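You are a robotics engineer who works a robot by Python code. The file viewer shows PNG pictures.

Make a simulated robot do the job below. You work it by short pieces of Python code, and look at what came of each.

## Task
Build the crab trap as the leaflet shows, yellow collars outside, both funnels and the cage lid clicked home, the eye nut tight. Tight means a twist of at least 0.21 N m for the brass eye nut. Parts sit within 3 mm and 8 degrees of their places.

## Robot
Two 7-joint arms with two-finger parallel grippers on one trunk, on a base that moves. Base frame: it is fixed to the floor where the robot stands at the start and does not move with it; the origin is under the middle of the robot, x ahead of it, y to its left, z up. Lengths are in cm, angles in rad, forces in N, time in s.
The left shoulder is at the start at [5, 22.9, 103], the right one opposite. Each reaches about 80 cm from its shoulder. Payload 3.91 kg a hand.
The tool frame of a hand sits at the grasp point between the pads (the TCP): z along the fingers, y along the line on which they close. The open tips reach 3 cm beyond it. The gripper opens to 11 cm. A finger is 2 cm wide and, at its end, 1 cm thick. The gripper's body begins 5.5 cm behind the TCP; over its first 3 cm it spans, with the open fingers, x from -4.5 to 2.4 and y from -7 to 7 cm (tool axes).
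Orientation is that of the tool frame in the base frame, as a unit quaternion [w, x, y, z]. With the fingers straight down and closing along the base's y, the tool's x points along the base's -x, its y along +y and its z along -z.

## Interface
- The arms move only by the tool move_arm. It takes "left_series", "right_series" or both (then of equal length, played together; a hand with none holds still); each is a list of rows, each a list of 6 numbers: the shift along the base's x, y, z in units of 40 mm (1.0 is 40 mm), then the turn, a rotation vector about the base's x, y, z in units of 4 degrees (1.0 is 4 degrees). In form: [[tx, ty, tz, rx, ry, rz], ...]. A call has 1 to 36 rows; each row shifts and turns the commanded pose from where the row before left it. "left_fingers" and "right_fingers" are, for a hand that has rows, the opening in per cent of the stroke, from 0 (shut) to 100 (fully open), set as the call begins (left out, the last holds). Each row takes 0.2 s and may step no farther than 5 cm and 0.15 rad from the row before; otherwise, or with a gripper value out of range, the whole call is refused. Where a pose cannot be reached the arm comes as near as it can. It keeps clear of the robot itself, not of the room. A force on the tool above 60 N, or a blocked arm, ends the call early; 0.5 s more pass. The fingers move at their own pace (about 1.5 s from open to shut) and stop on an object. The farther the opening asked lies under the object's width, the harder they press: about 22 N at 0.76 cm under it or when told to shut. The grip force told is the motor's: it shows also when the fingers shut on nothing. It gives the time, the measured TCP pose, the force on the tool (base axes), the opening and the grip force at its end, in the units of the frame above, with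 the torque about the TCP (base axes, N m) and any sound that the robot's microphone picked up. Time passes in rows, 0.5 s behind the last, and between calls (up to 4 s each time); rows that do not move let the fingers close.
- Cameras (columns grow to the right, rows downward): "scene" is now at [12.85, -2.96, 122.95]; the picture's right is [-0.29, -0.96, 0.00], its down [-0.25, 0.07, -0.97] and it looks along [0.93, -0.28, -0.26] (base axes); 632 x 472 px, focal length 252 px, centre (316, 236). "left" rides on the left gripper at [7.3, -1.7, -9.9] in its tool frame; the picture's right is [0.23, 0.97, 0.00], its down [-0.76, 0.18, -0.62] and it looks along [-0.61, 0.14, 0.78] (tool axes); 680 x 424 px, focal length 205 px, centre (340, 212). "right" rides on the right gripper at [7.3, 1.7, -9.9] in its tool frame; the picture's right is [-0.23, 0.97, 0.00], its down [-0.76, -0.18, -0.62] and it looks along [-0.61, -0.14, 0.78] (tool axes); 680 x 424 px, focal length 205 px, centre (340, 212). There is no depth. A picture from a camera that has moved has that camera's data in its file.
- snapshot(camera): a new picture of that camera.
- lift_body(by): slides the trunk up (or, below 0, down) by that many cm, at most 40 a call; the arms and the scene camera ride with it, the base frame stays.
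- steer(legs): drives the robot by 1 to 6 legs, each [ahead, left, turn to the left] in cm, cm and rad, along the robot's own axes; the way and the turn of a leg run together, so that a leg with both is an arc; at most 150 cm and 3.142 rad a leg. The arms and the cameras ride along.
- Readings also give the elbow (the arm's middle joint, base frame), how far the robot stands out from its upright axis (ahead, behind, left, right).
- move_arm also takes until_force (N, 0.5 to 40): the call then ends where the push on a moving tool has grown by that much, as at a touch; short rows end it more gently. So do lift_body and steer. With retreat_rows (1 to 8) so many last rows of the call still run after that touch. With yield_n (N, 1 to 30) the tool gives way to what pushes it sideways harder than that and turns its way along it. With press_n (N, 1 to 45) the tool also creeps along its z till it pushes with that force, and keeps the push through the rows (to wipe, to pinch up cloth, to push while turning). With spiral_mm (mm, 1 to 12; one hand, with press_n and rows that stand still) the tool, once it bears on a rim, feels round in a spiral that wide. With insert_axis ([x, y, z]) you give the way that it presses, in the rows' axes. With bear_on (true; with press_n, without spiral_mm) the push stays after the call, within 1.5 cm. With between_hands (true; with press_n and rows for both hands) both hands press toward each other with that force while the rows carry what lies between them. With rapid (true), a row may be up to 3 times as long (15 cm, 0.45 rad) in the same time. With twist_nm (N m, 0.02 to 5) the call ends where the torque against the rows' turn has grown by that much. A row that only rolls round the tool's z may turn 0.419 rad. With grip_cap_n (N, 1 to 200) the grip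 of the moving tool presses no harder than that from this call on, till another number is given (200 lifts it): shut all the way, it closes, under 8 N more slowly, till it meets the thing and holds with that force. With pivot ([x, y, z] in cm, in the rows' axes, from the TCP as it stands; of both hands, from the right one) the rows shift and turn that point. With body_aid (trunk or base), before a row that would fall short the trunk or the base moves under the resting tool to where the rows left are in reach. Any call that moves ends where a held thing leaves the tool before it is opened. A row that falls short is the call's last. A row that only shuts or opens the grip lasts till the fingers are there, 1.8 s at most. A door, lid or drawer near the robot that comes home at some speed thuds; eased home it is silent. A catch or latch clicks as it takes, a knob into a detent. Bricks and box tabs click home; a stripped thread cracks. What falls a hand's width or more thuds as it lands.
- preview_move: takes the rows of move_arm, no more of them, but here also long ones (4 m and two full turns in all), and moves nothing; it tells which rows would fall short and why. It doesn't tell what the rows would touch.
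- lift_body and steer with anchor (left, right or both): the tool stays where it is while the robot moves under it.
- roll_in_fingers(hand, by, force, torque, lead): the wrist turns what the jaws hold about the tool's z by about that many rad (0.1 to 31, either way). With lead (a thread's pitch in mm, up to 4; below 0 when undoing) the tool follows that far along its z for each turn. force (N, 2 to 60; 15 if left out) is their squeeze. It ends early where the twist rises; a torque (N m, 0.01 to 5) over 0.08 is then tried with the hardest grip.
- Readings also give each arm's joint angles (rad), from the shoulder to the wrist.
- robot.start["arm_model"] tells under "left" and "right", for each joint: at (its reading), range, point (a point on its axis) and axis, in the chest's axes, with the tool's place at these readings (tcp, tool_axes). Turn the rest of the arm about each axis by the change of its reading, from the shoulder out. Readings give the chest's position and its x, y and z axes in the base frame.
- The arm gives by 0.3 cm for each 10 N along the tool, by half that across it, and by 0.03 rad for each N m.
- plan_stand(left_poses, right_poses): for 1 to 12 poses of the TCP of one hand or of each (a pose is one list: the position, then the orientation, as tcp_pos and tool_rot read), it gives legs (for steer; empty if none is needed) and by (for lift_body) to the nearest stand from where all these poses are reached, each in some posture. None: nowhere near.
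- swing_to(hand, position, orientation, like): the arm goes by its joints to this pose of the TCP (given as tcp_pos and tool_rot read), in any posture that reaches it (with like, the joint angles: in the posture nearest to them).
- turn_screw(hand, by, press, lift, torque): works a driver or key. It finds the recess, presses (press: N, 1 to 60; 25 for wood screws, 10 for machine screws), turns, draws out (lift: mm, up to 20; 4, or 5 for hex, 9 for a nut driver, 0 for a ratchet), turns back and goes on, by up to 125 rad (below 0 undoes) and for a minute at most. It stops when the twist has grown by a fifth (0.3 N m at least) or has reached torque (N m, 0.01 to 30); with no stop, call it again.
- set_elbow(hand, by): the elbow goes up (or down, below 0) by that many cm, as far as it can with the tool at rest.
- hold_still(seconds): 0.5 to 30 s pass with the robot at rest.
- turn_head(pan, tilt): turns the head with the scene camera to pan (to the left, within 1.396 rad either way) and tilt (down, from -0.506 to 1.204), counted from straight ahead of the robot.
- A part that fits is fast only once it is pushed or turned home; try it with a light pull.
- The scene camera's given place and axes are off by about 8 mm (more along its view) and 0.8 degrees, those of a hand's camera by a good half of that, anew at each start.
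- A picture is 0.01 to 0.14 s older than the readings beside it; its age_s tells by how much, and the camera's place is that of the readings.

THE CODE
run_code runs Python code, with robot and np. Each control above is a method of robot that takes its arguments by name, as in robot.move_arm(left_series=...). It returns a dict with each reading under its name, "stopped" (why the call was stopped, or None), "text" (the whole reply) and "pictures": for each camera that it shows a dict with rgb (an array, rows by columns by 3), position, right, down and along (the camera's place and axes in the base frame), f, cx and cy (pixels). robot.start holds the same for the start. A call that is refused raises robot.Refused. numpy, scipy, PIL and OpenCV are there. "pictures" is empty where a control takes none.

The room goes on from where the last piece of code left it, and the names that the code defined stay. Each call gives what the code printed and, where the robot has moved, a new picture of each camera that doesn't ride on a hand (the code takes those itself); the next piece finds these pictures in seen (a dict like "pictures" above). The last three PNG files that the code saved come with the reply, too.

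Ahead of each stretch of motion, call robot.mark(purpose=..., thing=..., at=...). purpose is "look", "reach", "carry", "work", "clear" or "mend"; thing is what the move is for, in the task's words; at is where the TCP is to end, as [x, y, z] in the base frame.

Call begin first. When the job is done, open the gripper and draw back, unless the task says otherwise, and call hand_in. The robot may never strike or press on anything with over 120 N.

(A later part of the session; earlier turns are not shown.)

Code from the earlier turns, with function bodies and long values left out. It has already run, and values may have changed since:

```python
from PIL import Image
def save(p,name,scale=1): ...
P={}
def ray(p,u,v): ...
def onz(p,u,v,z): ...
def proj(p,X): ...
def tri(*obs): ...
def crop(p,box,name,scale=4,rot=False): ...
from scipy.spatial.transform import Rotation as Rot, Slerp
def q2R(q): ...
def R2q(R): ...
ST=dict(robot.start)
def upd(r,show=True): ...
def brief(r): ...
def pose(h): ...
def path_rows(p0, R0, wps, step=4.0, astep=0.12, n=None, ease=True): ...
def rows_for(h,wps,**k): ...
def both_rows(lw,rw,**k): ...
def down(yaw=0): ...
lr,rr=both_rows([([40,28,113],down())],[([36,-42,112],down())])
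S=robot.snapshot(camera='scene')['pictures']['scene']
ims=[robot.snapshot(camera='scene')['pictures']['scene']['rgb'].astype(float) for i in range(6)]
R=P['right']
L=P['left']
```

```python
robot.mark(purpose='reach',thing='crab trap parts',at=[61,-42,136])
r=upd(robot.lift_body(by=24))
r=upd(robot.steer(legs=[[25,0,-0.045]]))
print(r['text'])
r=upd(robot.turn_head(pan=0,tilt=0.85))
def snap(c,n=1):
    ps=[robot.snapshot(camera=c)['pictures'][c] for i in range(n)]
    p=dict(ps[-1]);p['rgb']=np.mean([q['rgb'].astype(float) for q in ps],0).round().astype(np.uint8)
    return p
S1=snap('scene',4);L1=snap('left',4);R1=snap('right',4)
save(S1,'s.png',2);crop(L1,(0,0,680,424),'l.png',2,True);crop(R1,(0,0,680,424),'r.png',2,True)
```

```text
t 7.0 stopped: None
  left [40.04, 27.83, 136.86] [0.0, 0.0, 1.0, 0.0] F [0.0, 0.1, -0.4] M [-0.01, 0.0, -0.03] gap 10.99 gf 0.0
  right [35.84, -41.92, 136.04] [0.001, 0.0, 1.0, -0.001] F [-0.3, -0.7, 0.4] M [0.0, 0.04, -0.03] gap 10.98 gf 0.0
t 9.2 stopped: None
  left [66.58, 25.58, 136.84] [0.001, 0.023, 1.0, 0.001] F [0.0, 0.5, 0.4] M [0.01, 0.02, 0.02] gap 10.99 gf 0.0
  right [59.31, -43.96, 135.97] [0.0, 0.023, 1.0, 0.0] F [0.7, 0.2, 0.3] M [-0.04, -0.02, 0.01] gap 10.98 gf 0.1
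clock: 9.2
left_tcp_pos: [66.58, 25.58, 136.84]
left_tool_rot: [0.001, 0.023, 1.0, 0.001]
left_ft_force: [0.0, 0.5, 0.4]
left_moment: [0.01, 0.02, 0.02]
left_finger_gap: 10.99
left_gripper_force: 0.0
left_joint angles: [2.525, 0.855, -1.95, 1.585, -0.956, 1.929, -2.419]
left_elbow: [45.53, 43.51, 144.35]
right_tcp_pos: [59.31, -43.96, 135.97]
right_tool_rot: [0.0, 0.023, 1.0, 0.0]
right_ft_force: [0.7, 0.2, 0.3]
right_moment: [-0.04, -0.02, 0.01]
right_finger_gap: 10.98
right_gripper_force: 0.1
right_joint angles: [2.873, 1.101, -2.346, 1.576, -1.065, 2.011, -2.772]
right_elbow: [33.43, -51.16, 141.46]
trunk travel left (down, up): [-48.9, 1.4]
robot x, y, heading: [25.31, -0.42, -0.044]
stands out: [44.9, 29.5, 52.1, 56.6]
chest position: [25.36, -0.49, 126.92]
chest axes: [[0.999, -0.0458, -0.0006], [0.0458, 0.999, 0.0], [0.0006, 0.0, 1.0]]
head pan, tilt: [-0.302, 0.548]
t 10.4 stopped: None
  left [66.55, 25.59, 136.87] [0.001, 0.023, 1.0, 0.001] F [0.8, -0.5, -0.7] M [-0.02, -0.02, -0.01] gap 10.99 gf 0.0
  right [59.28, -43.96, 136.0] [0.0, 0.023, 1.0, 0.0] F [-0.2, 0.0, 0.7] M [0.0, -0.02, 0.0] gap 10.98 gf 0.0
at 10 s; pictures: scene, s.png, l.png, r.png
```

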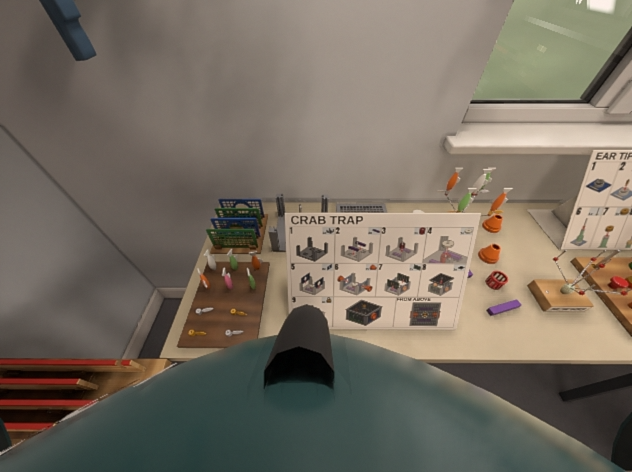

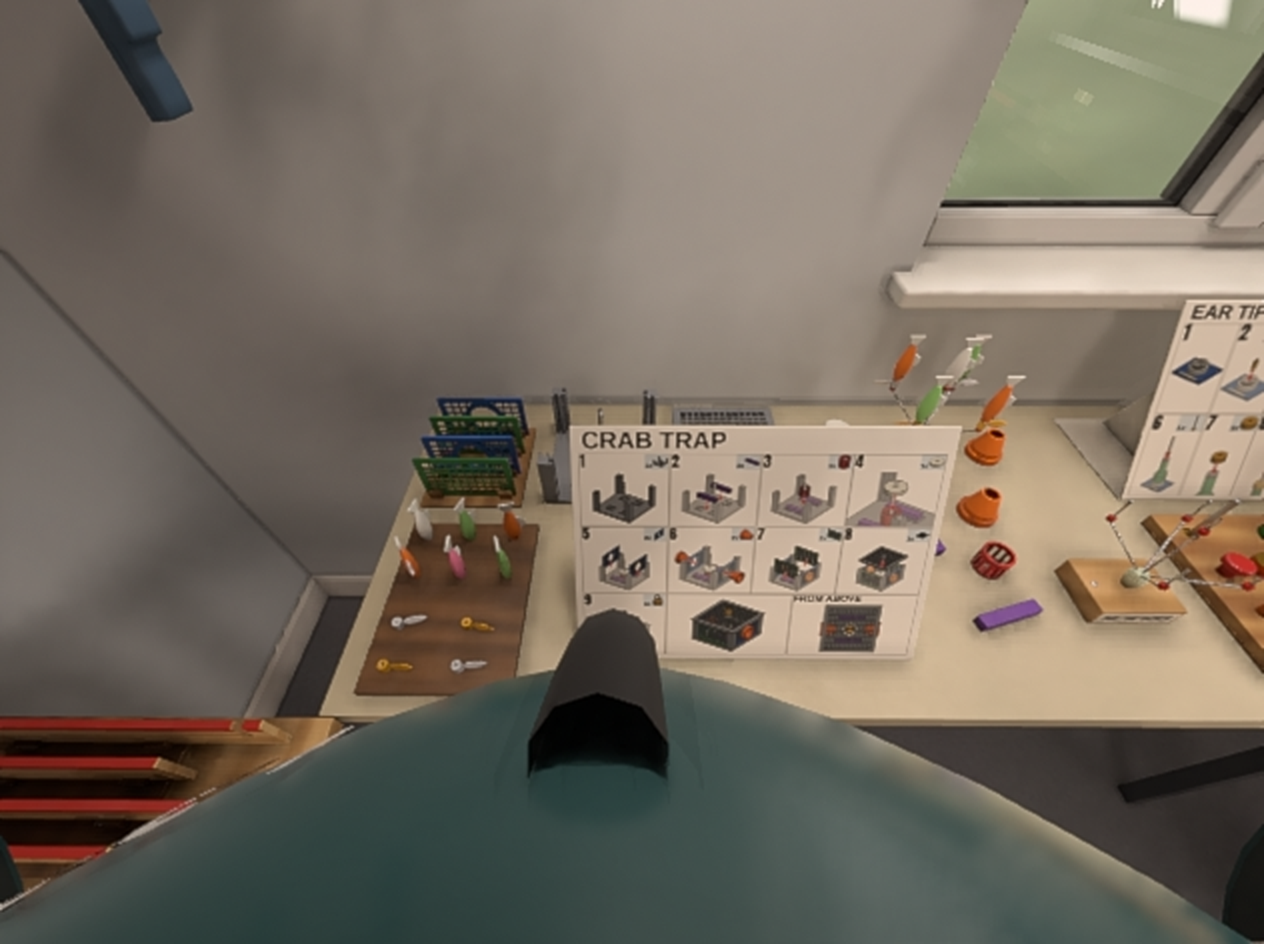

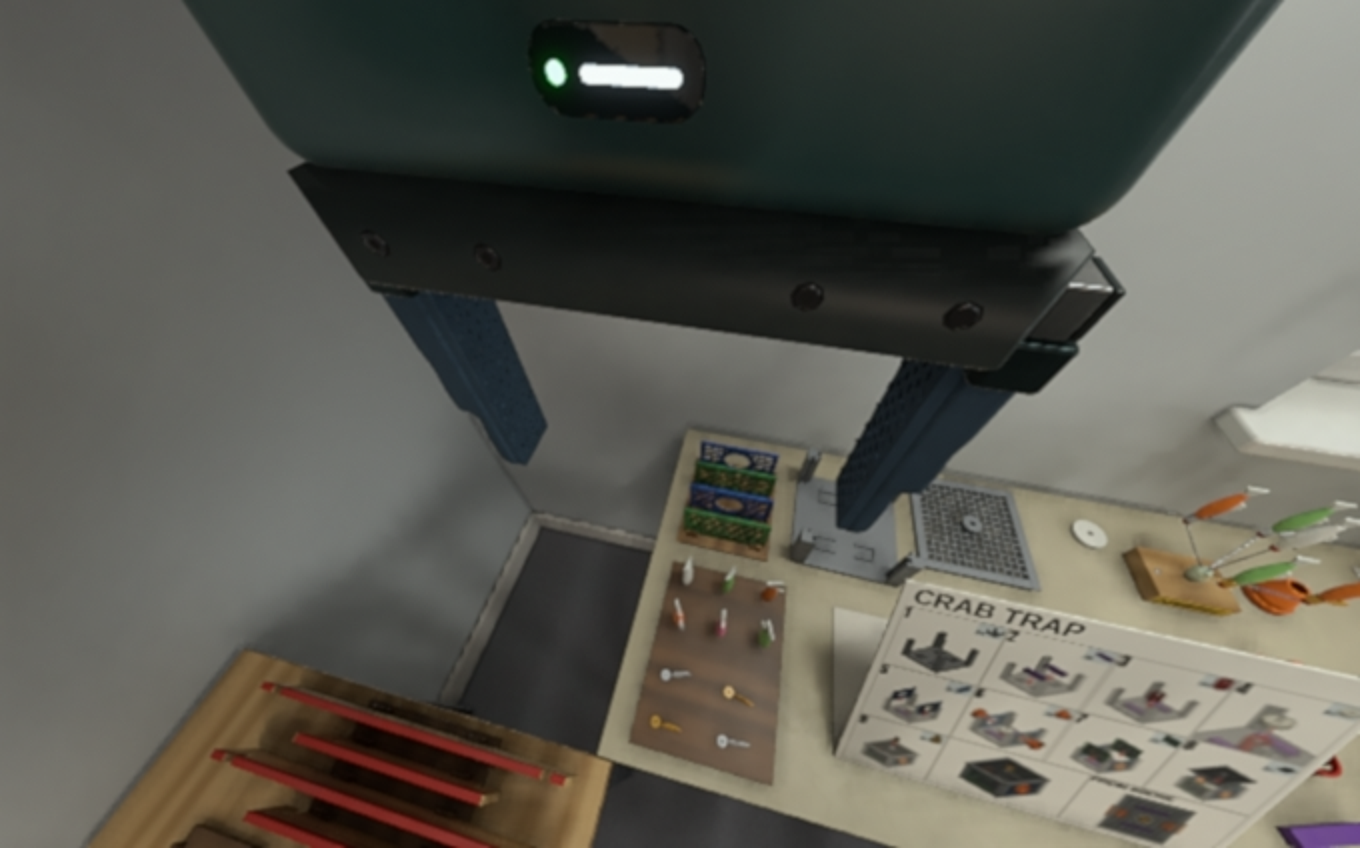

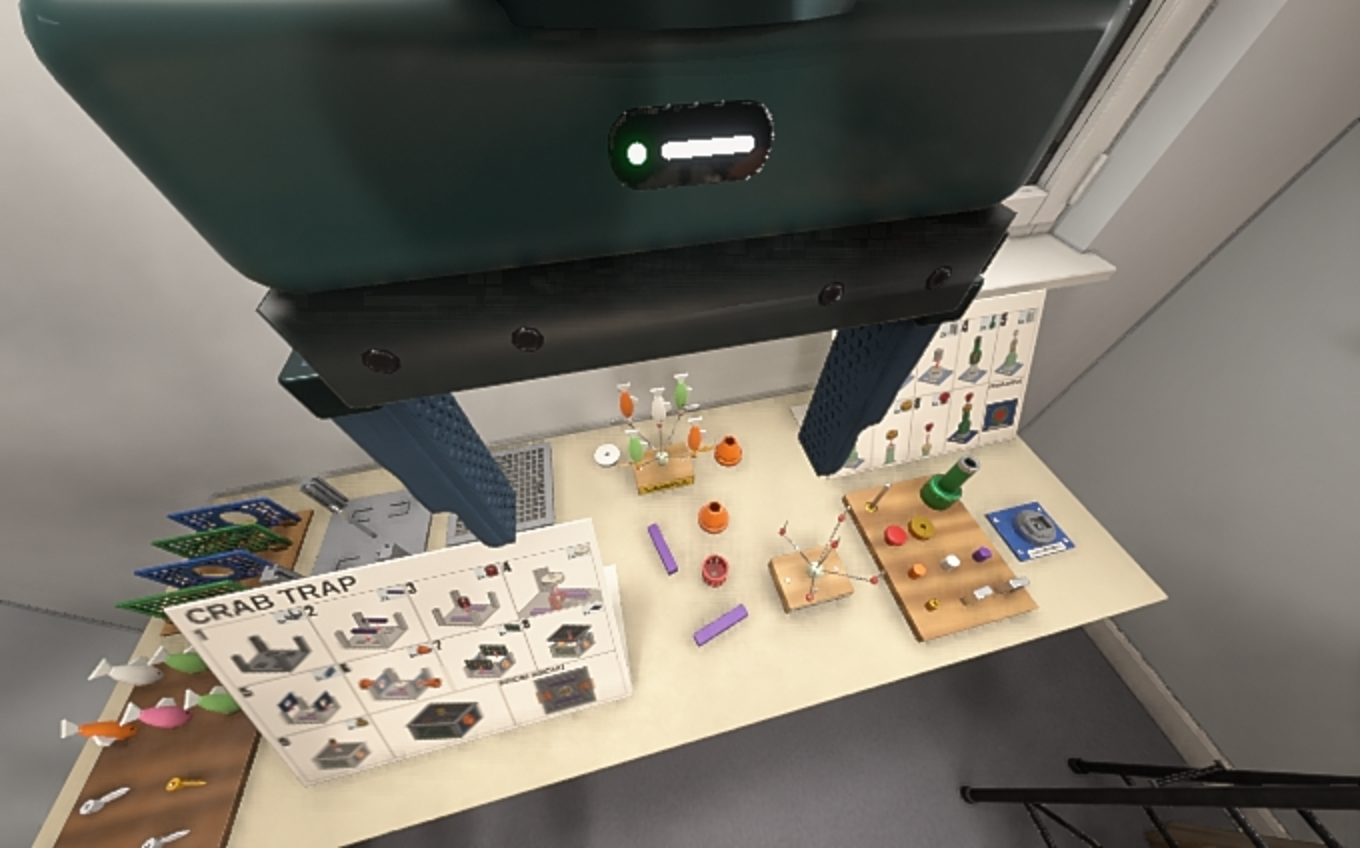

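```python
crop(L1,(60,90,360,220),'l.png',5,True)
crop(R1,(280,100,630,250),'r.png',4.5,True)
crop(S1,(190,160,540,330),'s.png',4.5)
def U(u,v): return 680-u/2,424-v/2   # from 2x rotated picture
print('disc',tri((L1,*U(1089,533)),(R1,*U(607,455))))
print('funnel far top',tri((S1,497,217.5),(R1,*U(730,441)),(L1,*U(1291,586))))
print('funnel near top',tri((S1,496,247),(R1,*U(716,507))))
print('cage top',tri((S1,499,277),(R1,*U(716,567))))
print('bar1',tri((S1,504,307),(R1,*U(721,625))))
print('bar2',onz(R1,*U(662,548),78.5))
print('leaf tl',tri((S1,285,213),(L1,*U(905,581)),(R1,*U(164,608))))
print('leaf tr',tri((S1,481,213),(R1,*U(591,519))))
print('roof fr',tri((L1,*U(1039,589)),(R1,*U(553,526))))
print('roof br',tri((L1,*U(1008,491)),(R1,*U(551,444)),(S1,385,202.5)))
print('post bl',tri((L1,*U(812,452)),(R1,*U(307,484)),(S1,280,195)))
print('table bl',tri((L1,*U(689,430)),(R1,*U(211,495))))
print('rod',tri((S1,300,204),(R1,*U(331,513))))
```

```text
disc (array([101.1 , -40.71,  78.31]), [array([ 0.4, -2.1]), array([0.3, 1.9])])
funnel far top (array([ 95.29, -64.65,  81.53]), [array([-1.2, -0.8]), array([-0.3,  1.4]), array([-0.3, -2.7])])
funnel near top (array([ 81.51, -56.82,  82.68]), [array([0. , 0.1]), array([0. , 0.1])])
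cage top (array([ 72.4 , -53.87,  80.81]), [array([-0., -0.]), array([-0., -0.])])
bar1 (array([ 64.54, -52.15,  78.72]), [array([-0.1, -0.1]), array([-0.1, -0.1])])
bar2 [ 78.66 -46.52  78.5 ]
leaf tl (array([ 76.77,   3.84, 103.26]), [array([0.4, 1.2]), array([ 0.1, -1.3]), array([0.9, 2.6])])
leaf tr (array([ 74.11, -38.01, 104.09]), [array([0.6, 1. ]), array([0.6, 1. ])])
roof fr (array([ 89.09, -28.97,  77.95]), [array([ 0.3, -3.2]), array([0.3, 2.8])])
roof br (array([107.78, -30.05,  77.81]), [array([-0.5, -2.2]), array([0.4, 2.8]), array([-0.8,  1.1])])
post bl (array([103.6 ,   8.52,  86.35]), [array([-0.4, -2.4]), array([0.3, 3.4]), array([-1.,  1.])])
table bl (array([111.92,  32.1 ,  77.64]), [array([ 0.1, -0.5]), array([0.1, 0.6])])
rod (array([93.48,  0.89, 90.22]), [array([1.2, 2.9]), array([2.3, 2.5])])
at 10 s; pictures: l.png, r.png, s.png
```

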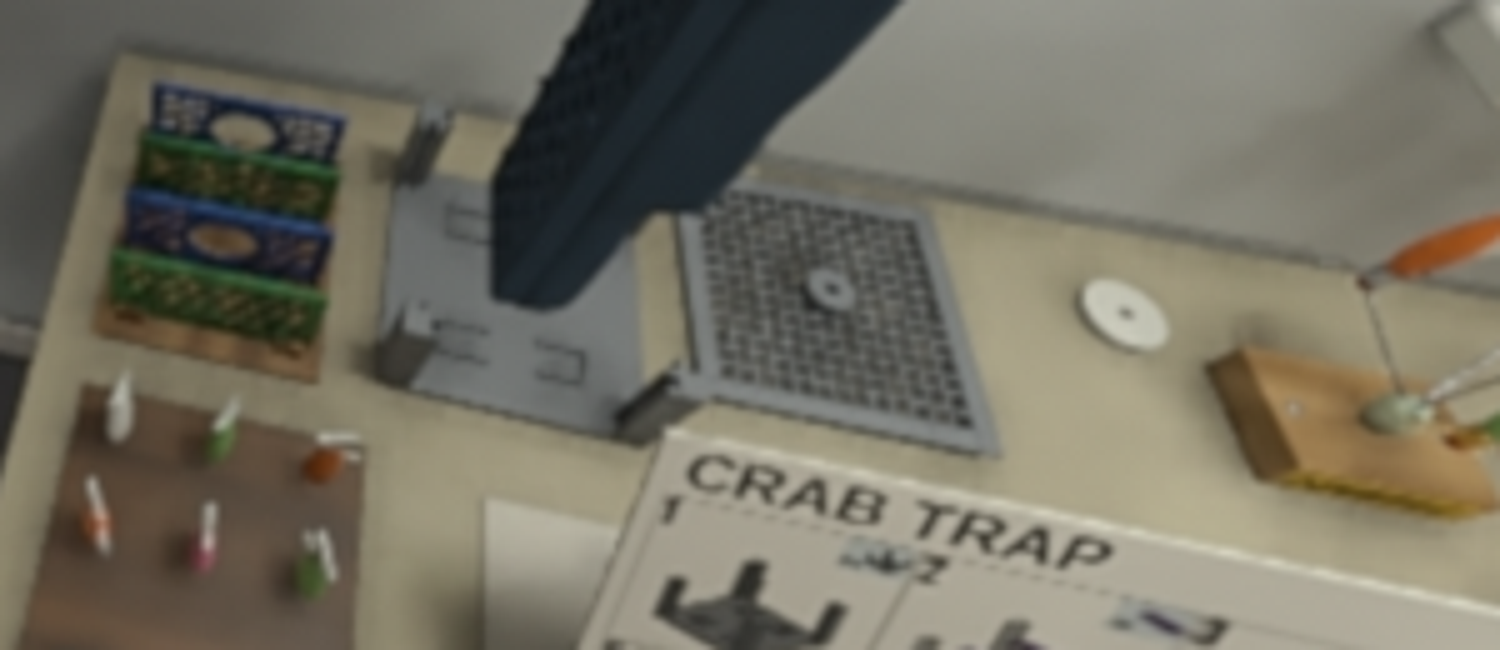

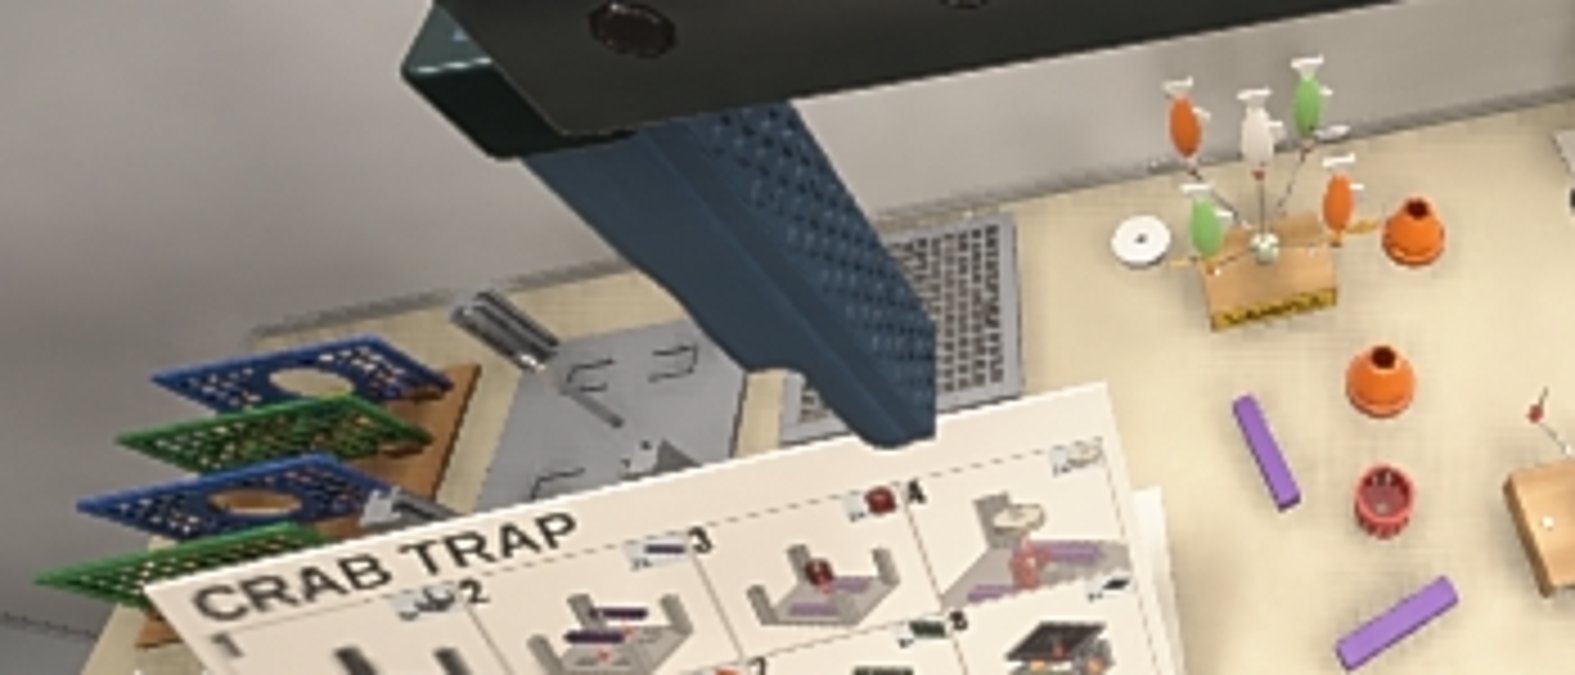

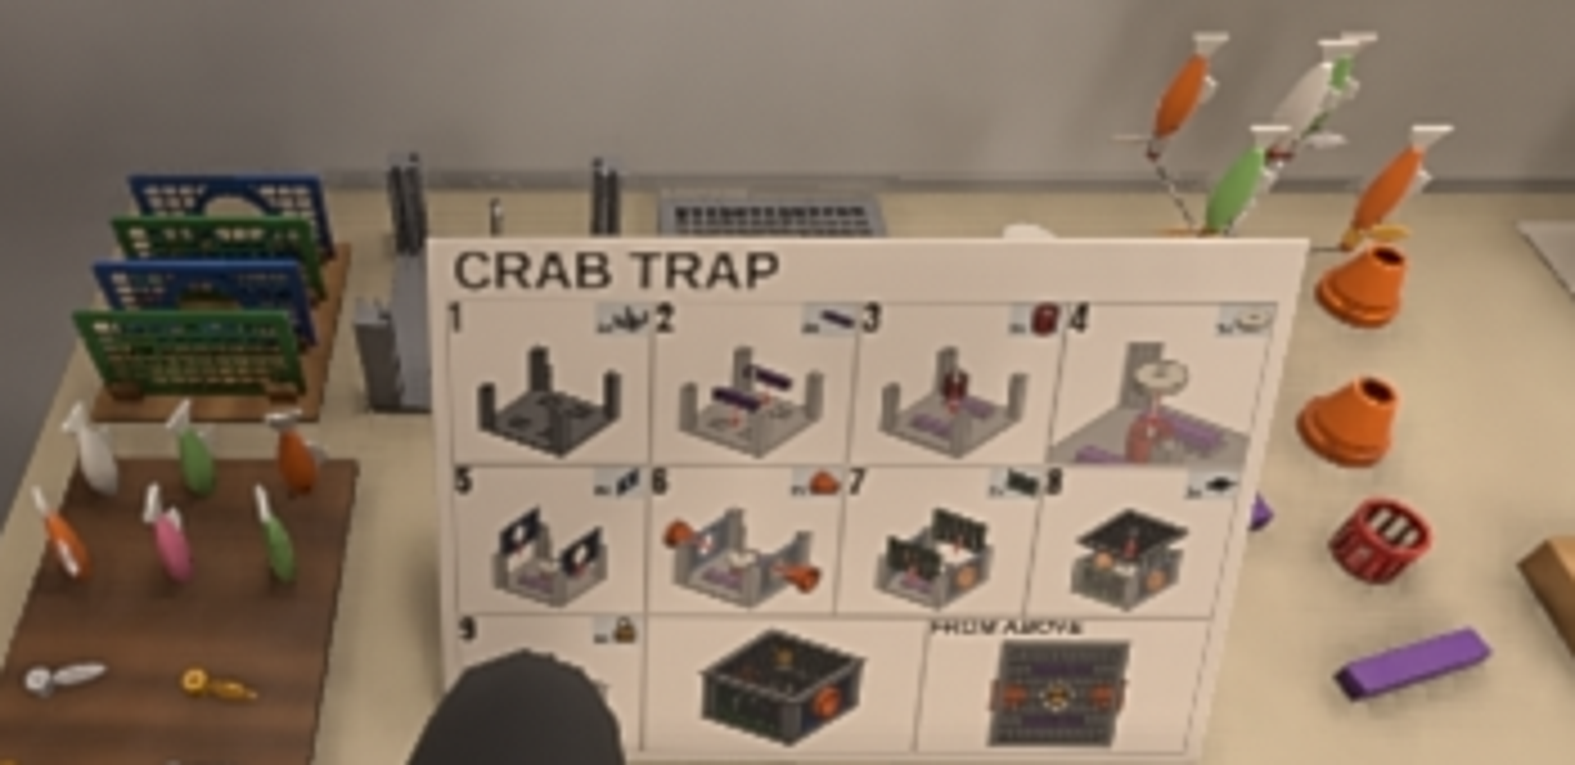

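```python
def PQ(p,R): return list(map(float,p))+list(map(float,R2q(R)))
tests={'L base':dict(left_poses=[PQ([99,1,79],down(0)),PQ([104,21,84],down(90))]),
'R base':dict(right_poses=[PQ([99,1,79],down(0))]),
'both':dict(left_poses=[PQ([99,1,79],down(0)),PQ([104,21,84],down(90))],right_poses=[PQ([99,1,79],down(0))]),
'both far':dict(left_poses=[PQ([104,21,84],down(90))],right_poses=[PQ([104,-24,84],down(0))]),
'both far2':dict(left_poses=[PQ([108,21,84],down(90))],right_poses=[PQ([108,-24,84],down(0))]),
'both far3':dict(left_poses=[PQ([108,-20,84],down(90))],right_poses=[PQ([108,-64,84],down(0))]),
'R all':dict(right_poses=[PQ([99,1,79],down(0)),PQ([64,-52,79],down(0)),PQ([101,-40.7,78],down(0))]),
}
for k,v in tests.items():
    try:
        r=robot.plan_stand(**v); print(k,r['text'])
    except Exception as e: print(k,'ERR',e)
```

```text
L base legs: [[7.5, 7.5, 0.0], [0.0, 0.0, -1.047]]
by: -30.0
R base legs: [[7.5, 0.0, 0.0], [0.0, 0.0, 1.047]]
by: -30.0
both legs: None
by: None
both far legs: None
by: None
both far2 legs: None
by: None
both far3 legs: None
by: None
R all legs: [[7.5, -7.5, 0.0], [0.0, 0.0, 1.047]]
by: -30.0
at 10 s; pictures: scene
```

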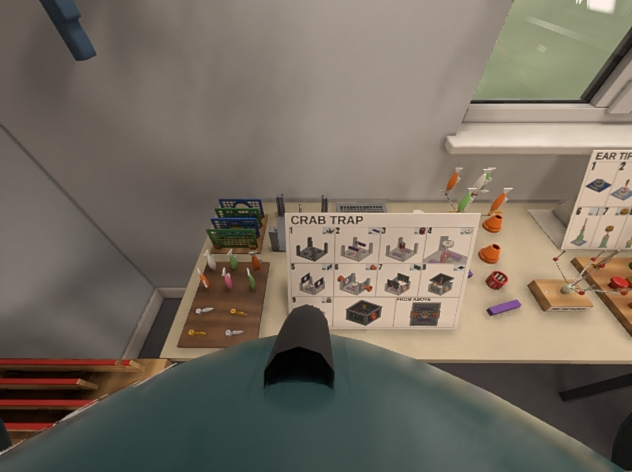

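```python
from scipy.optimize import least_squares
AM=robot.start['arm_model']
def fk(h,q,chest=None):
    m=AM[h];Rr=np.eye(3);t=np.zeros(3);pts=[]
    for i in range(7):
        p=np.array(m['point'][i]);a=np.array(m['axis'][i]);a=a/np.linalg.norm(a)
        pts.append(Rr@p+t)
        Ri=Rot.from_rotvec(a*(q[i]-m['at'][i])).as_matrix()
        t=Rr@(p-Ri@p)+t;Rr=Rr@Ri
    tcp=Rr@np.array(m['tcp'])+t;T=Rr@np.array(m['tool_axes']).T
    pts=np.array(pts)
    if chest is None: chest=cur_chest()
    c,C=chest
    return C@tcp+c,C@T,pts@C.T+c
def cur_chest():
    hd=ST['robot x, y, heading'][2]
    return np.array(ST['chest position']),Rot.from_euler('z',hd).as_matrix()
def mkchest(x,y,hd,z): return np.array([x,y,z],float),Rot.from_euler('z',hd,degrees=True).as_matrix()
for h in('left','right'):
    p,T,pts=fk(h,ST[h+'_joint angles']);print(p,ST[h+'_tcp_pos'],pts[3],ST[h+'_elbow'])
def ik(h,p,R,q0,chest=None,wq=0.3,elbow_z=None):
    rg=np.array(AM[h]['range']);q0=np.clip(q0,rg[:,0]+1e-3,rg[:,1]-1e-3)
    Rm=R.as_matrix()
    def f(q):
        pp,T,pts=fk(h,q,chest)
        e=[pp-p,30*Rot.from_matrix(T@Rm.T).as_rotvec(),wq*(q-q0)]
        if elbow_z is not None: e.append([0.05*(pts[3][2]-elbow_z)])
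        return np.concatenate(e)
    s=least_squares(f,q0,bounds=(rg[:,0],rg[:,1]))
    pp,T,pts=fk(h,s.x,chest)
    return s.x,np.linalg.norm(pp-p),np.degrees(Rot.from_matrix(T@Rm.T).magnitude()),pts
LT=np.array([[76.8,3.9,103.8],[74.4,-38.1,103.8]])
def segdist(a,b,c,d):
    s=np.linspace(0,1,40)[:,None];A=a+(b-a)*s;B=c+(d-c)*s
    return np.linalg.norm(A[:,None]-B[None],axis=2).min()
def leafclear(pts): return min(segdist(pts[1],pts[3],*LT),segdist(pts[3],pts[5],*LT),segdist(pts[5],pts[6],*LT))
print('bar1 ends',onz(R1,*U(697,640),78.7),onz(R1,*U(745,610),78.7),onz(S1,488,311.5,78.7),onz(S1,520,302,78.7))
print('bar2 ends',onz(R1,*U(653,526),78.7),onz(R1,*U(673,570),78.7))
q0=np.array(ST['right_joint angles'])
for ch in[(33,-8,45,125),(33,-8,60,125),(33,-10,50,120),(33,-15,60,120)]:
    print(ch)
    for nm,p,yaw in[('bar1',[64.5,-52,80.5],-60),('bar2',[78.7,-46.5,80.5],10),('cage',[72.4,-53.9,81],-30),('disc',[101,-40.7,80.5],0),('f1',[81.5,-56.8,81],-30),('f2',[95.3,-64.6,81],-30),('back',[99,1,81],-90),('front',[89,1,81],-90),('front+',[89,1,81],90),('rack',[104,21,86],-90),('roof',[98.5,-20.5,81],0)]:
        q,e,ea,pts=ik('right',np.array(p),down(yaw),np.array([1.8,0.9,-1.6,1.2,-0.5,1.5,-1.5]),mkchest(*ch),wq=0.05,elbow_z=135)
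        print('  ',nm,round(e,1),round(ea,1),q,'elbow',pts[3],'clear',round(leafclear(pts),1))
```

```text
[ 66.54  25.69 136.83] [66.55, 25.59, 136.87] [ 45.48  43.74 144.24] [45.53, 43.51, 144.35]
[ 59.42 -43.87 135.97] [59.28, -43.96, 136.0] [ 33.55 -50.8  141.31] [33.43, -51.16, 141.46]
bar1 ends [ 63.61 -48.06  78.7 ] [ 65.58 -56.4   78.7 ] [ 63.47 -47.31  78.7 ] [ 65.73 -57.25  78.7 ]
bar2 ends [ 82.85 -45.96  78.7 ] [ 74.5  -47.33  78.7 ]
(33, -8, 45, 125)
   bar1 0.0 0.0 [ 1.47  2.49 -2.57  1.75 -1.73  0.52 -1.99] elbow [ 49.75 -51.57 125.74] clear 17.6
   bar2 0.0 0.1 [ 1.17  1.92 -2.39  1.64 -1.38  0.38 -3.  ] elbow [ 67.23 -48.04 127.28] clear 8.9
   cage 0.0 0.0 [ 1.14  2.01 -2.56  1.57 -0.79  0.26 -3.  ] elbow [ 64.51 -49.17 128.64] clear 15.4
   disc 0.8 1.7 [-0.06  1.29 -0.43  0.87 -1.5   1.01 -3.  ] elbow [ 74.5  -40.64 115.41] clear 10.2
   f1 0.1 0.0 [ 1.62  2.06 -2.57  1.21 -1.14  0.69 -2.88] elbow [ 62.82 -49.95 122.67] clear 16.8
   f2 4.8 6.7 [ 2.53  2.05 -2.57  0.57 -1.78  1.11 -3.  ] elbow [ 67.98 -44.93 113.03] clear 12.0
   back 0.0 0.0 [ 1.47  0.58 -2.57  0.89 -0.8   0.76 -0.78] elbow [ 82.66 -13.52 120.71] clear 15.6
   front 0.0 0.0 [ 1.6   0.68 -2.57  1.41 -1.3   0.62 -0.21] elbow [ 83.45 -16.14 124.1 ] clear 11.4
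   front+ 1.7 5.1 [ 1.62  0.69 -2.57  1.54 -1.61  0.6  -3.  ] elbow [ 83.54 -16.72 124.44] clear 8.9
   rack 5.9 6.5 [ 1.28  0.16 -1.88  0.13 -1.26  1.13 -0.82] elbow [ 75.76  -2.   115.69] clear 10.7
   roof 0.0 0.0 [ 1.57  1.14 -2.57  1.23 -1.09  0.65 -2.5 ] elbow [ 82.18 -30.39 123.26] clear 17.0
(33, -8, 60, 125)
   bar1 0.0 0.0 [-1.15  1.38 -1.18  1.58 -1.45 -0.77 -1.32] elbow [ 77.98 -36.04 121.15] clear 9.4
   bar2 1.2 3.5 [ 1.45  2.38 -2.57  1.62 -1.61  0.49 -3.  ] elbow [ 63.58 -45.06 125.89] clear 6.5
   cage 0.9 0.9 [ 1.5   2.57 -2.57  1.4  -1.2   0.6  -2.97] elbow [ 58.01 -46.07 125.08] clear 14.8
   disc 1.8 3.7 [ 2.16  2.09 -2.57  0.98 -1.61  1.01 -3.  ] elbow [ 73.55 -38.44 115.55] clear 9.7
   f1 0.3 0.8 [ 1.82  2.54 -2.33  1.06 -1.45  0.93 -3.  ] elbow [ 59.81 -44.97 117.65] clear 14.0
   f2 6.5 10.1 [ 2.07  2.25 -2.35  0.59 -1.56  1.   -3.  ] elbow [ 69.26 -41.02 114.99] clear 10.4
   back 0.0 0.0 [ 1.55  1.03 -2.57  1.19 -1.04  0.66 -0.63] elbow [ 86.3  -13.6  123.04] clear 18.1
   front 0.0 0.0 [ 1.63  1.13 -2.57  1.62 -1.59  0.63 -0.04] elbow [ 86.35 -16.63 124.22] clear 12.1
   front+ 0.9 2.7 [ 1.63  1.13 -2.57  1.68 -1.75  0.64 -3.  ] elbow [ 86.35 -16.65 124.16] clear 10.6
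   rack 2.0 2.2 [ 1.28  0.44 -2.32  0.15 -0.73  1.15 -0.88] elbow [ 79.15   2.34 115.36] clear 11.6
   roof 0.0 0.0 [-1.15  1.9  -0.27  1.35 -0.36  0.38 -3.  ] elbow [ 85.64 -21.59 127.18] clear 19.2
(33, -10, 50, 120)
   bar1 0.0 0.0 [ 0.68  2.02 -2.57  1.9  -1.67 -0.25 -1.5 ] elbow [ 69.66 -46.16 128.57] clear 15.4
   bar2 0.0 0.1 [ 0.98  2.1  -2.21  1.8  -1.36  0.39 -3.  ] elbow [ 66.77 -48.2  127.06] clear 8.9
   cage 0.0 0.0 [ 0.97  2.2  -2.42  1.72 -0.8   0.28 -3.  ] elbow [ 64.02 -48.96 128.47] clear 15.4
   disc 0.4 0.7 [ 1.76  1.65 -2.57  1.06 -1.13  0.88 -3.  ] elbow [ 76.86 -41.57 118.1 ] clear 13.2
   f1 0.0 0.0 [ 1.14  2.09 -2.37  1.38 -0.79  0.56 -3.  ] elbow [ 66.12 -49.01 124.67] clear 16.7
   f2 3.1 5.0 [ 2.15  2.04 -2.4   0.63 -1.54  1.14 -3.  ] elbow [ 69.   -46.65 111.69] clear 12.4
   back 0.0 0.0 [ 1.65  0.75 -2.57  1.1  -0.96  0.8  -0.63] elbow [ 84.44 -16.04 120.09] clear 16.3
   front 0.0 0.0 [ 1.75  0.84 -2.57  1.57 -1.38  0.72 -0.12] elbow [ 84.66 -18.73 122.28] clear 11.7
   front+ 1.5 4.5 [ 1.76  0.85 -2.57  1.67 -1.6   0.71 -3.  ] elbow [ 84.68 -19.03 122.39] clear 9.5
   rack 4.4 5.0 [ 1.36  0.24 -1.87  0.13 -1.25  1.23 -0.81] elbow [ 77.02  -1.57 112.88] clear 8.8
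   roof 0.0 0.0 [ 1.81  1.39 -2.57  1.41 -1.36  0.83 -2.35] elbow [ 81.38 -35.11 119.93] clear 15.5
(33, -15, 60, 120)
   bar1 0.1 0.1 [ 0.25  1.66 -2.57  1.96 -1.29 -0.78 -1.54] elbow [ 81.14 -39.38 121.24] clear 10.1
   bar2 0.0 0.0 [ 0.87  2.14 -2.34  1.87 -1.23  0.18 -3.  ] elbow [ 72.3  -46.58 128.89] clear 9.0
   cage 0.0 0.0 [ 0.55  1.92 -2.57  1.79 -1.81 -0.41 -1.63] elbow [ 77.63 -42.47 127.36] clear 13.1
   disc 0.1 0.1 [ 1.28  1.79 -2.23  1.15 -0.99  0.77 -3.  ] elbow [ 79.23 -41.96 120.3 ] clear 15.7
   f1 0.0 0.0 [ 1.16  2.25 -2.48  1.48 -0.75  0.48 -3.  ] elbow [ 68.   -49.85 125.98] clear 17.3
   f2 2.1 3.5 [ 1.99  2.23 -2.22  0.68 -1.53  1.15 -3.  ] elbow [ 69.64 -48.44 111.77] clear 13.2
   back 0.0 0.0 [ 1.67  0.92 -2.57  1.16 -1.02  0.79 -0.55] elbow [ 85.98 -17.02 120.28] clear 16.4
   front 0.0 0.0 [ 1.77  1.   -2.57  1.6  -1.44  0.75 -0.04] elbow [ 86.23 -19.46 121.87] clear 12.0
   front+ 1.1 3.2 [ 1.77  1.   -2.57  1.67 -1.59  0.74 -3.  ] elbow [ 86.24 -19.66 121.91] clear 10.4
   rack 4.1 4.7 [ 1.35  0.38 -1.87  0.14 -1.22  1.23 -0.78] elbow [ 78.01  -2.12 112.86] clear 9.1
   roof 0.0 0.0 [-1.02  2.16 -0.42  1.49 -0.13  0.38 -3.  ] elbow [ 85.57 -22.05 127.12] clear 19.2
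at 10 s; pictures: none, as the robot has not moved
```

```python
VIEWS=[]  # (name, cam, picture, tcp, R, gap)
def shot(c,name,n=4):
    p=snap(c,n)
    if c!='scene':
        t,Rr=pose(c);p['tcp']=t;p['R']=Rr;p['gap']=ST[c+'_finger_gap']
    p['cam']=c;p['name']=name;VIEWS.append(p);return p
for p,c,n in[(L1,'left','L1'),(R1,'right','R1')]:
    p['tcp'],p['R']=pose(c);p['gap']=ST[c+'_finger_gap'];p['cam']=c;p['name']=n;VIEWS.append(p)
def view(p,name='v.png',scale=2):
    crop(p,(0,0,p['rgb'].shape[1],p['rgb'].shape[0]),name,scale,p['cam']!='scene')
def go(h,wps,fingers=None,step=4.0,astep=0.12,pre=True,n=None,**k):
    rows=rows_for(h,wps,step=step,astep=astep,n=n)
    if pre:
        t=robot.preview_move(**{h+'_series':rows})['text']
        if 'every row is in reach' not in t:
            print('PREVIEW:',t);return None
    a={h+'_series':rows}
    if fingers is not None: a[h+'_fingers']=fingers
    r=robot.move_arm(**a,**k);upd(r,False);hb(h,r);return r
def yaw_of(R):
    M=R.as_matrix();return np.degrees(np.arctan2(-M[0,1],M[1,1]))
def hb(h,r):
    p,Rr=pose(h);z=Rr.as_matrix()[:,2]
    print(f"t {r['clock']} stop:{r['stopped']} {h} {p} yaw {yaw_of(Rr):.1f} z-axis {np.round(z,3).tolist()} F {r[h+'_ft_force']} M {r[h+'_moment']} gap {r[h+'_finger_gap']} gf {r[h+'_gripper_force']}")
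    print('   q',r[h+'_joint angles'],'elbow',r[h+'_elbow'],'chest',r['chest position'],'leaf clear %.1f'%leafclear(fk(h,r[h+'_joint angles'])[2]))
    known=('clock','left_','right_','trunk travel','robot x','stands out','chest','head pan','at ')
    for l in r['text'].split('\n'):
        if not l.startswith(known): print('   >>',l)
print('wire tips',tri((R1,*U(782,531)),(S1,556,259)),tri((R1,*U(810,597)),(S1,582,293)))
robot.mark(purpose='reach',thing='ballast bar',at=[64.6,-52.2,80.3])
r=go('right',[([63.5,-52.5,97],down(-77))],fingers=45)
if r:
    R2=shot('right','R2');view(R2,'r.png')
    S2=shot('scene','S2');view(S2,'s.png')
```

```text
wire tips (array([ 71.83, -63.2 ,  89.73]), [array([-0.4, -0.4]), array([-0.5, -0.5])]) (array([ 62.46, -63.01,  89.43]), [array([-0.5, -0.5]), array([-0.7, -0.6])])
t 13.3 stop:None right [ 63.54 -52.6   97.04] yaw -76.9 z-axis [-0.002, 0.001, -1.0] F [0.7, 0.1, -0.4] M [0.03, 0.02, 0.04] gap 4.94 gf 0.1
   q [1.808, 1.367, -2.199, 1.559, -1.511, 1.178, -1.679] elbow [35.64, -54.12, 127.31] chest [25.32, -0.63, 126.69] leaf clear 19.3
   >> right joints allow a turn about the tool's z of: [4.712, -1.222]
at 13 s; pictures: scene, r.png, s.png
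```

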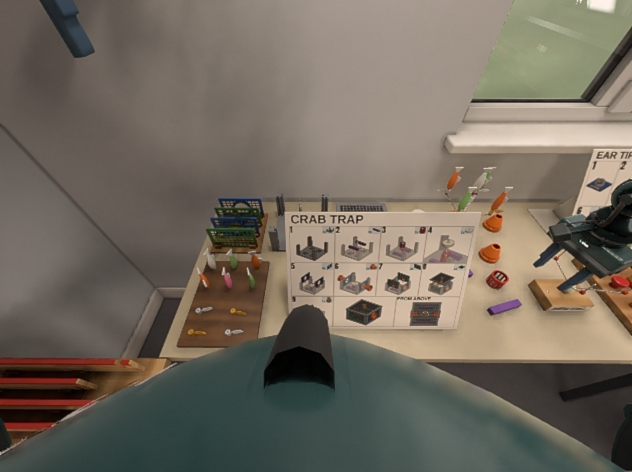

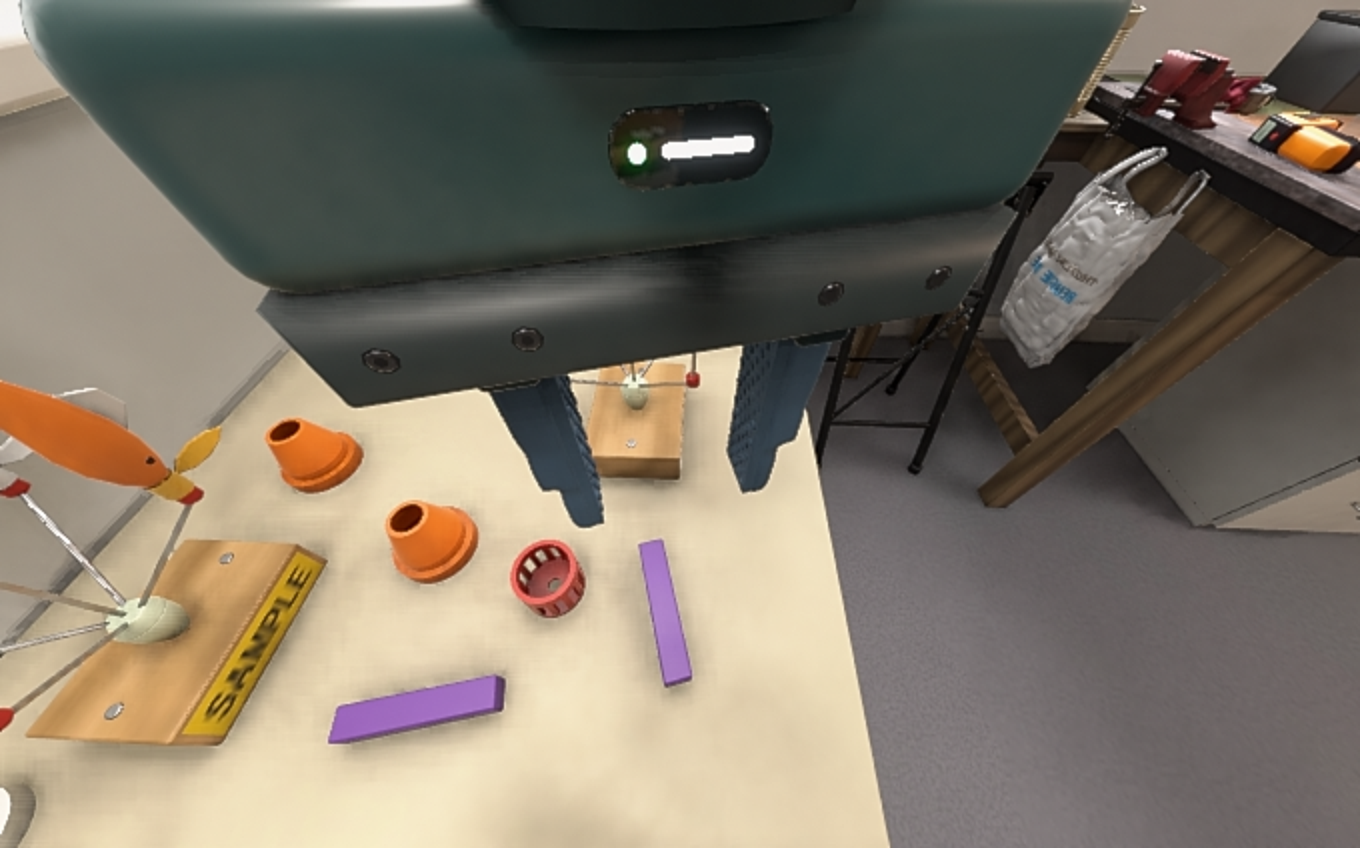

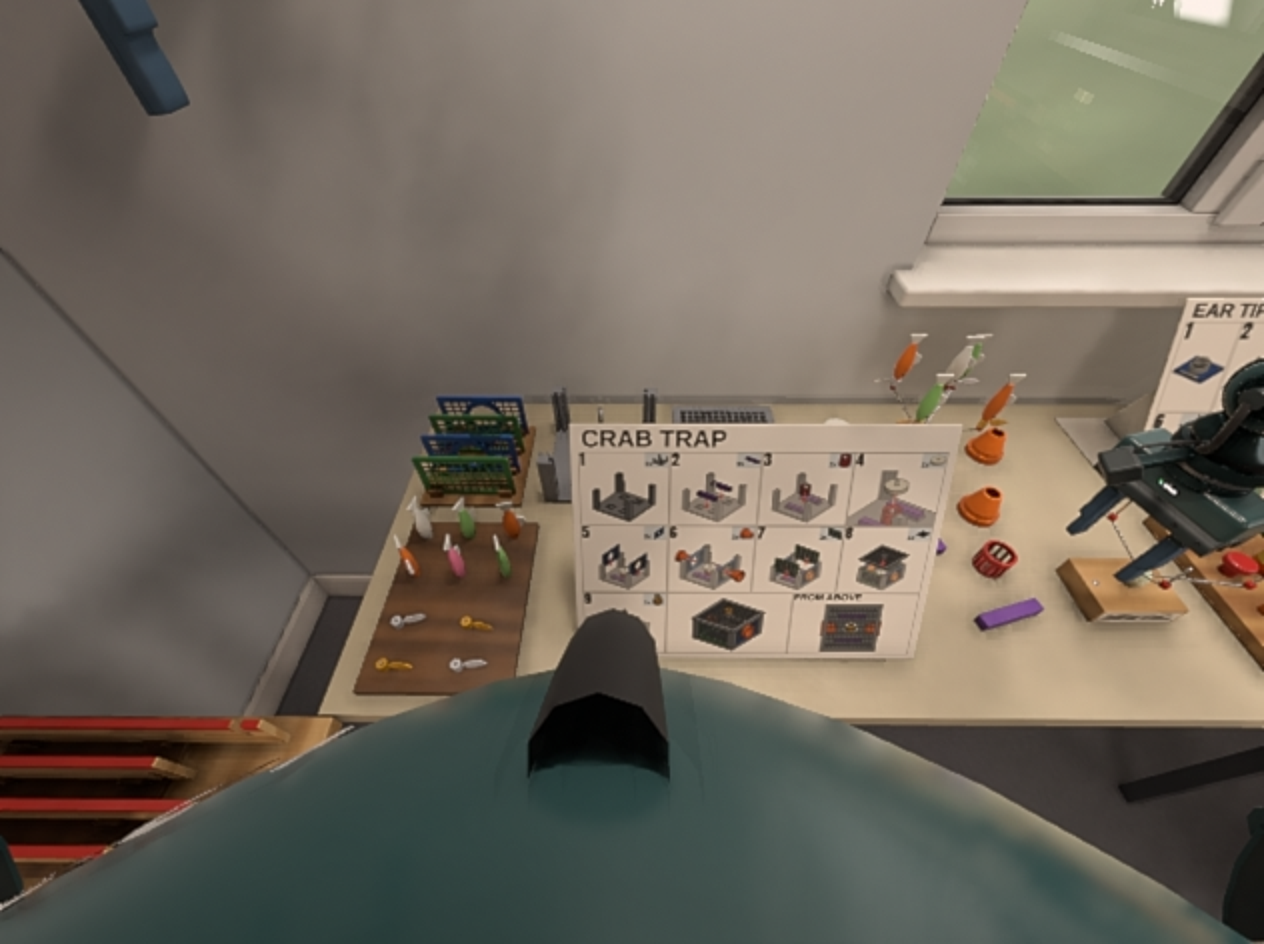

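```python
from PIL import ImageDraw
def zoom(p,box,name,scale=8,pts=None,lines=None,grid=10,gain=1.0):
    # box in ROTATED (upright) original-size pixel coordinates for hand cameras
    im=Image.fromarray(np.clip(p['rgb'].astype(float)*gain,0,255).astype(np.uint8));W,H=im.size
    rot=p.get('cam')!='scene'
    if rot: im=im.rotate(180)
    x0,y0,x1,y1=box
    im=im.crop(box).resize((int((x1-x0)*scale),int((y1-y0)*scale)),Image.BICUBIC)
    d=ImageDraw.Draw(im)
    if grid:
        for x in range(int(np.ceil(x0/grid))*grid,x1,grid):
            d.line([((x-x0)*scale,0),((x-x0)*scale,8)],fill='cyan');d.text(((x-x0)*scale+2,8),str(x),fill='cyan')
        for y in range(int(np.ceil(y0/grid))*grid,y1,grid):
            d.line([(0,(y-y0)*scale),(8,(y-y0)*scale)],fill='cyan');d.text((10,(y-y0)*scale-5),str(y),fill='cyan')
    def T(X):
        uv=proj(p,X)
        if rot: uv=np.array([W,H])-uv
        return (uv-[x0,y0])*scale
    for X in pts or []:
        u,v=T(X);d.line([(u-5,v),(u+5,v)],fill='red');d.line([(u,v-5),(u,v+5)],fill='red')
    for Ln in lines or []:
        d.line([tuple(T(X)) for X in Ln],fill='lime')
    im.save(name);return im
def finger_lines(p):
    out=[]
    for s in(1,-1):
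        y0=s*p['gap']/2;y1=y0+s*1
        c=[[1,y0,3],[-1,y0,3],[-1,y1,3],[1,y1,3],[1,y0,3],[1,y0,-3]]
        out.append([p['tcp']+p['R'].apply(x) for x in c])
    return out
zoom(R2,(230,160,430,280),'a.png',7,lines=finger_lines(R2),gain=1.5)
zoom(R1,(160,150,480,290),'b.png',5,lines=finger_lines(R1),gain=1.5)
for p in(R1,R2):
    Ri=p['R'].inv();print(Ri.apply(p['position']-p['tcp']),np.round(Ri.apply([p['right'],p['down'],p['along']]),4).tolist())
```

```text
[ 7.33  1.55 -9.87] [[-0.2265, 0.974, 0.0017], [-0.762, -0.176, -0.6233], [-0.6068, -0.1425, 0.782]]
[ 7.27  1.68 -9.78] [[-0.2287, 0.9735, -0.0004], [-0.7605, -0.1791, -0.6242], [-0.6077, -0.1425, 0.7813]]
at 13 s; pictures: a.png, b.png
```

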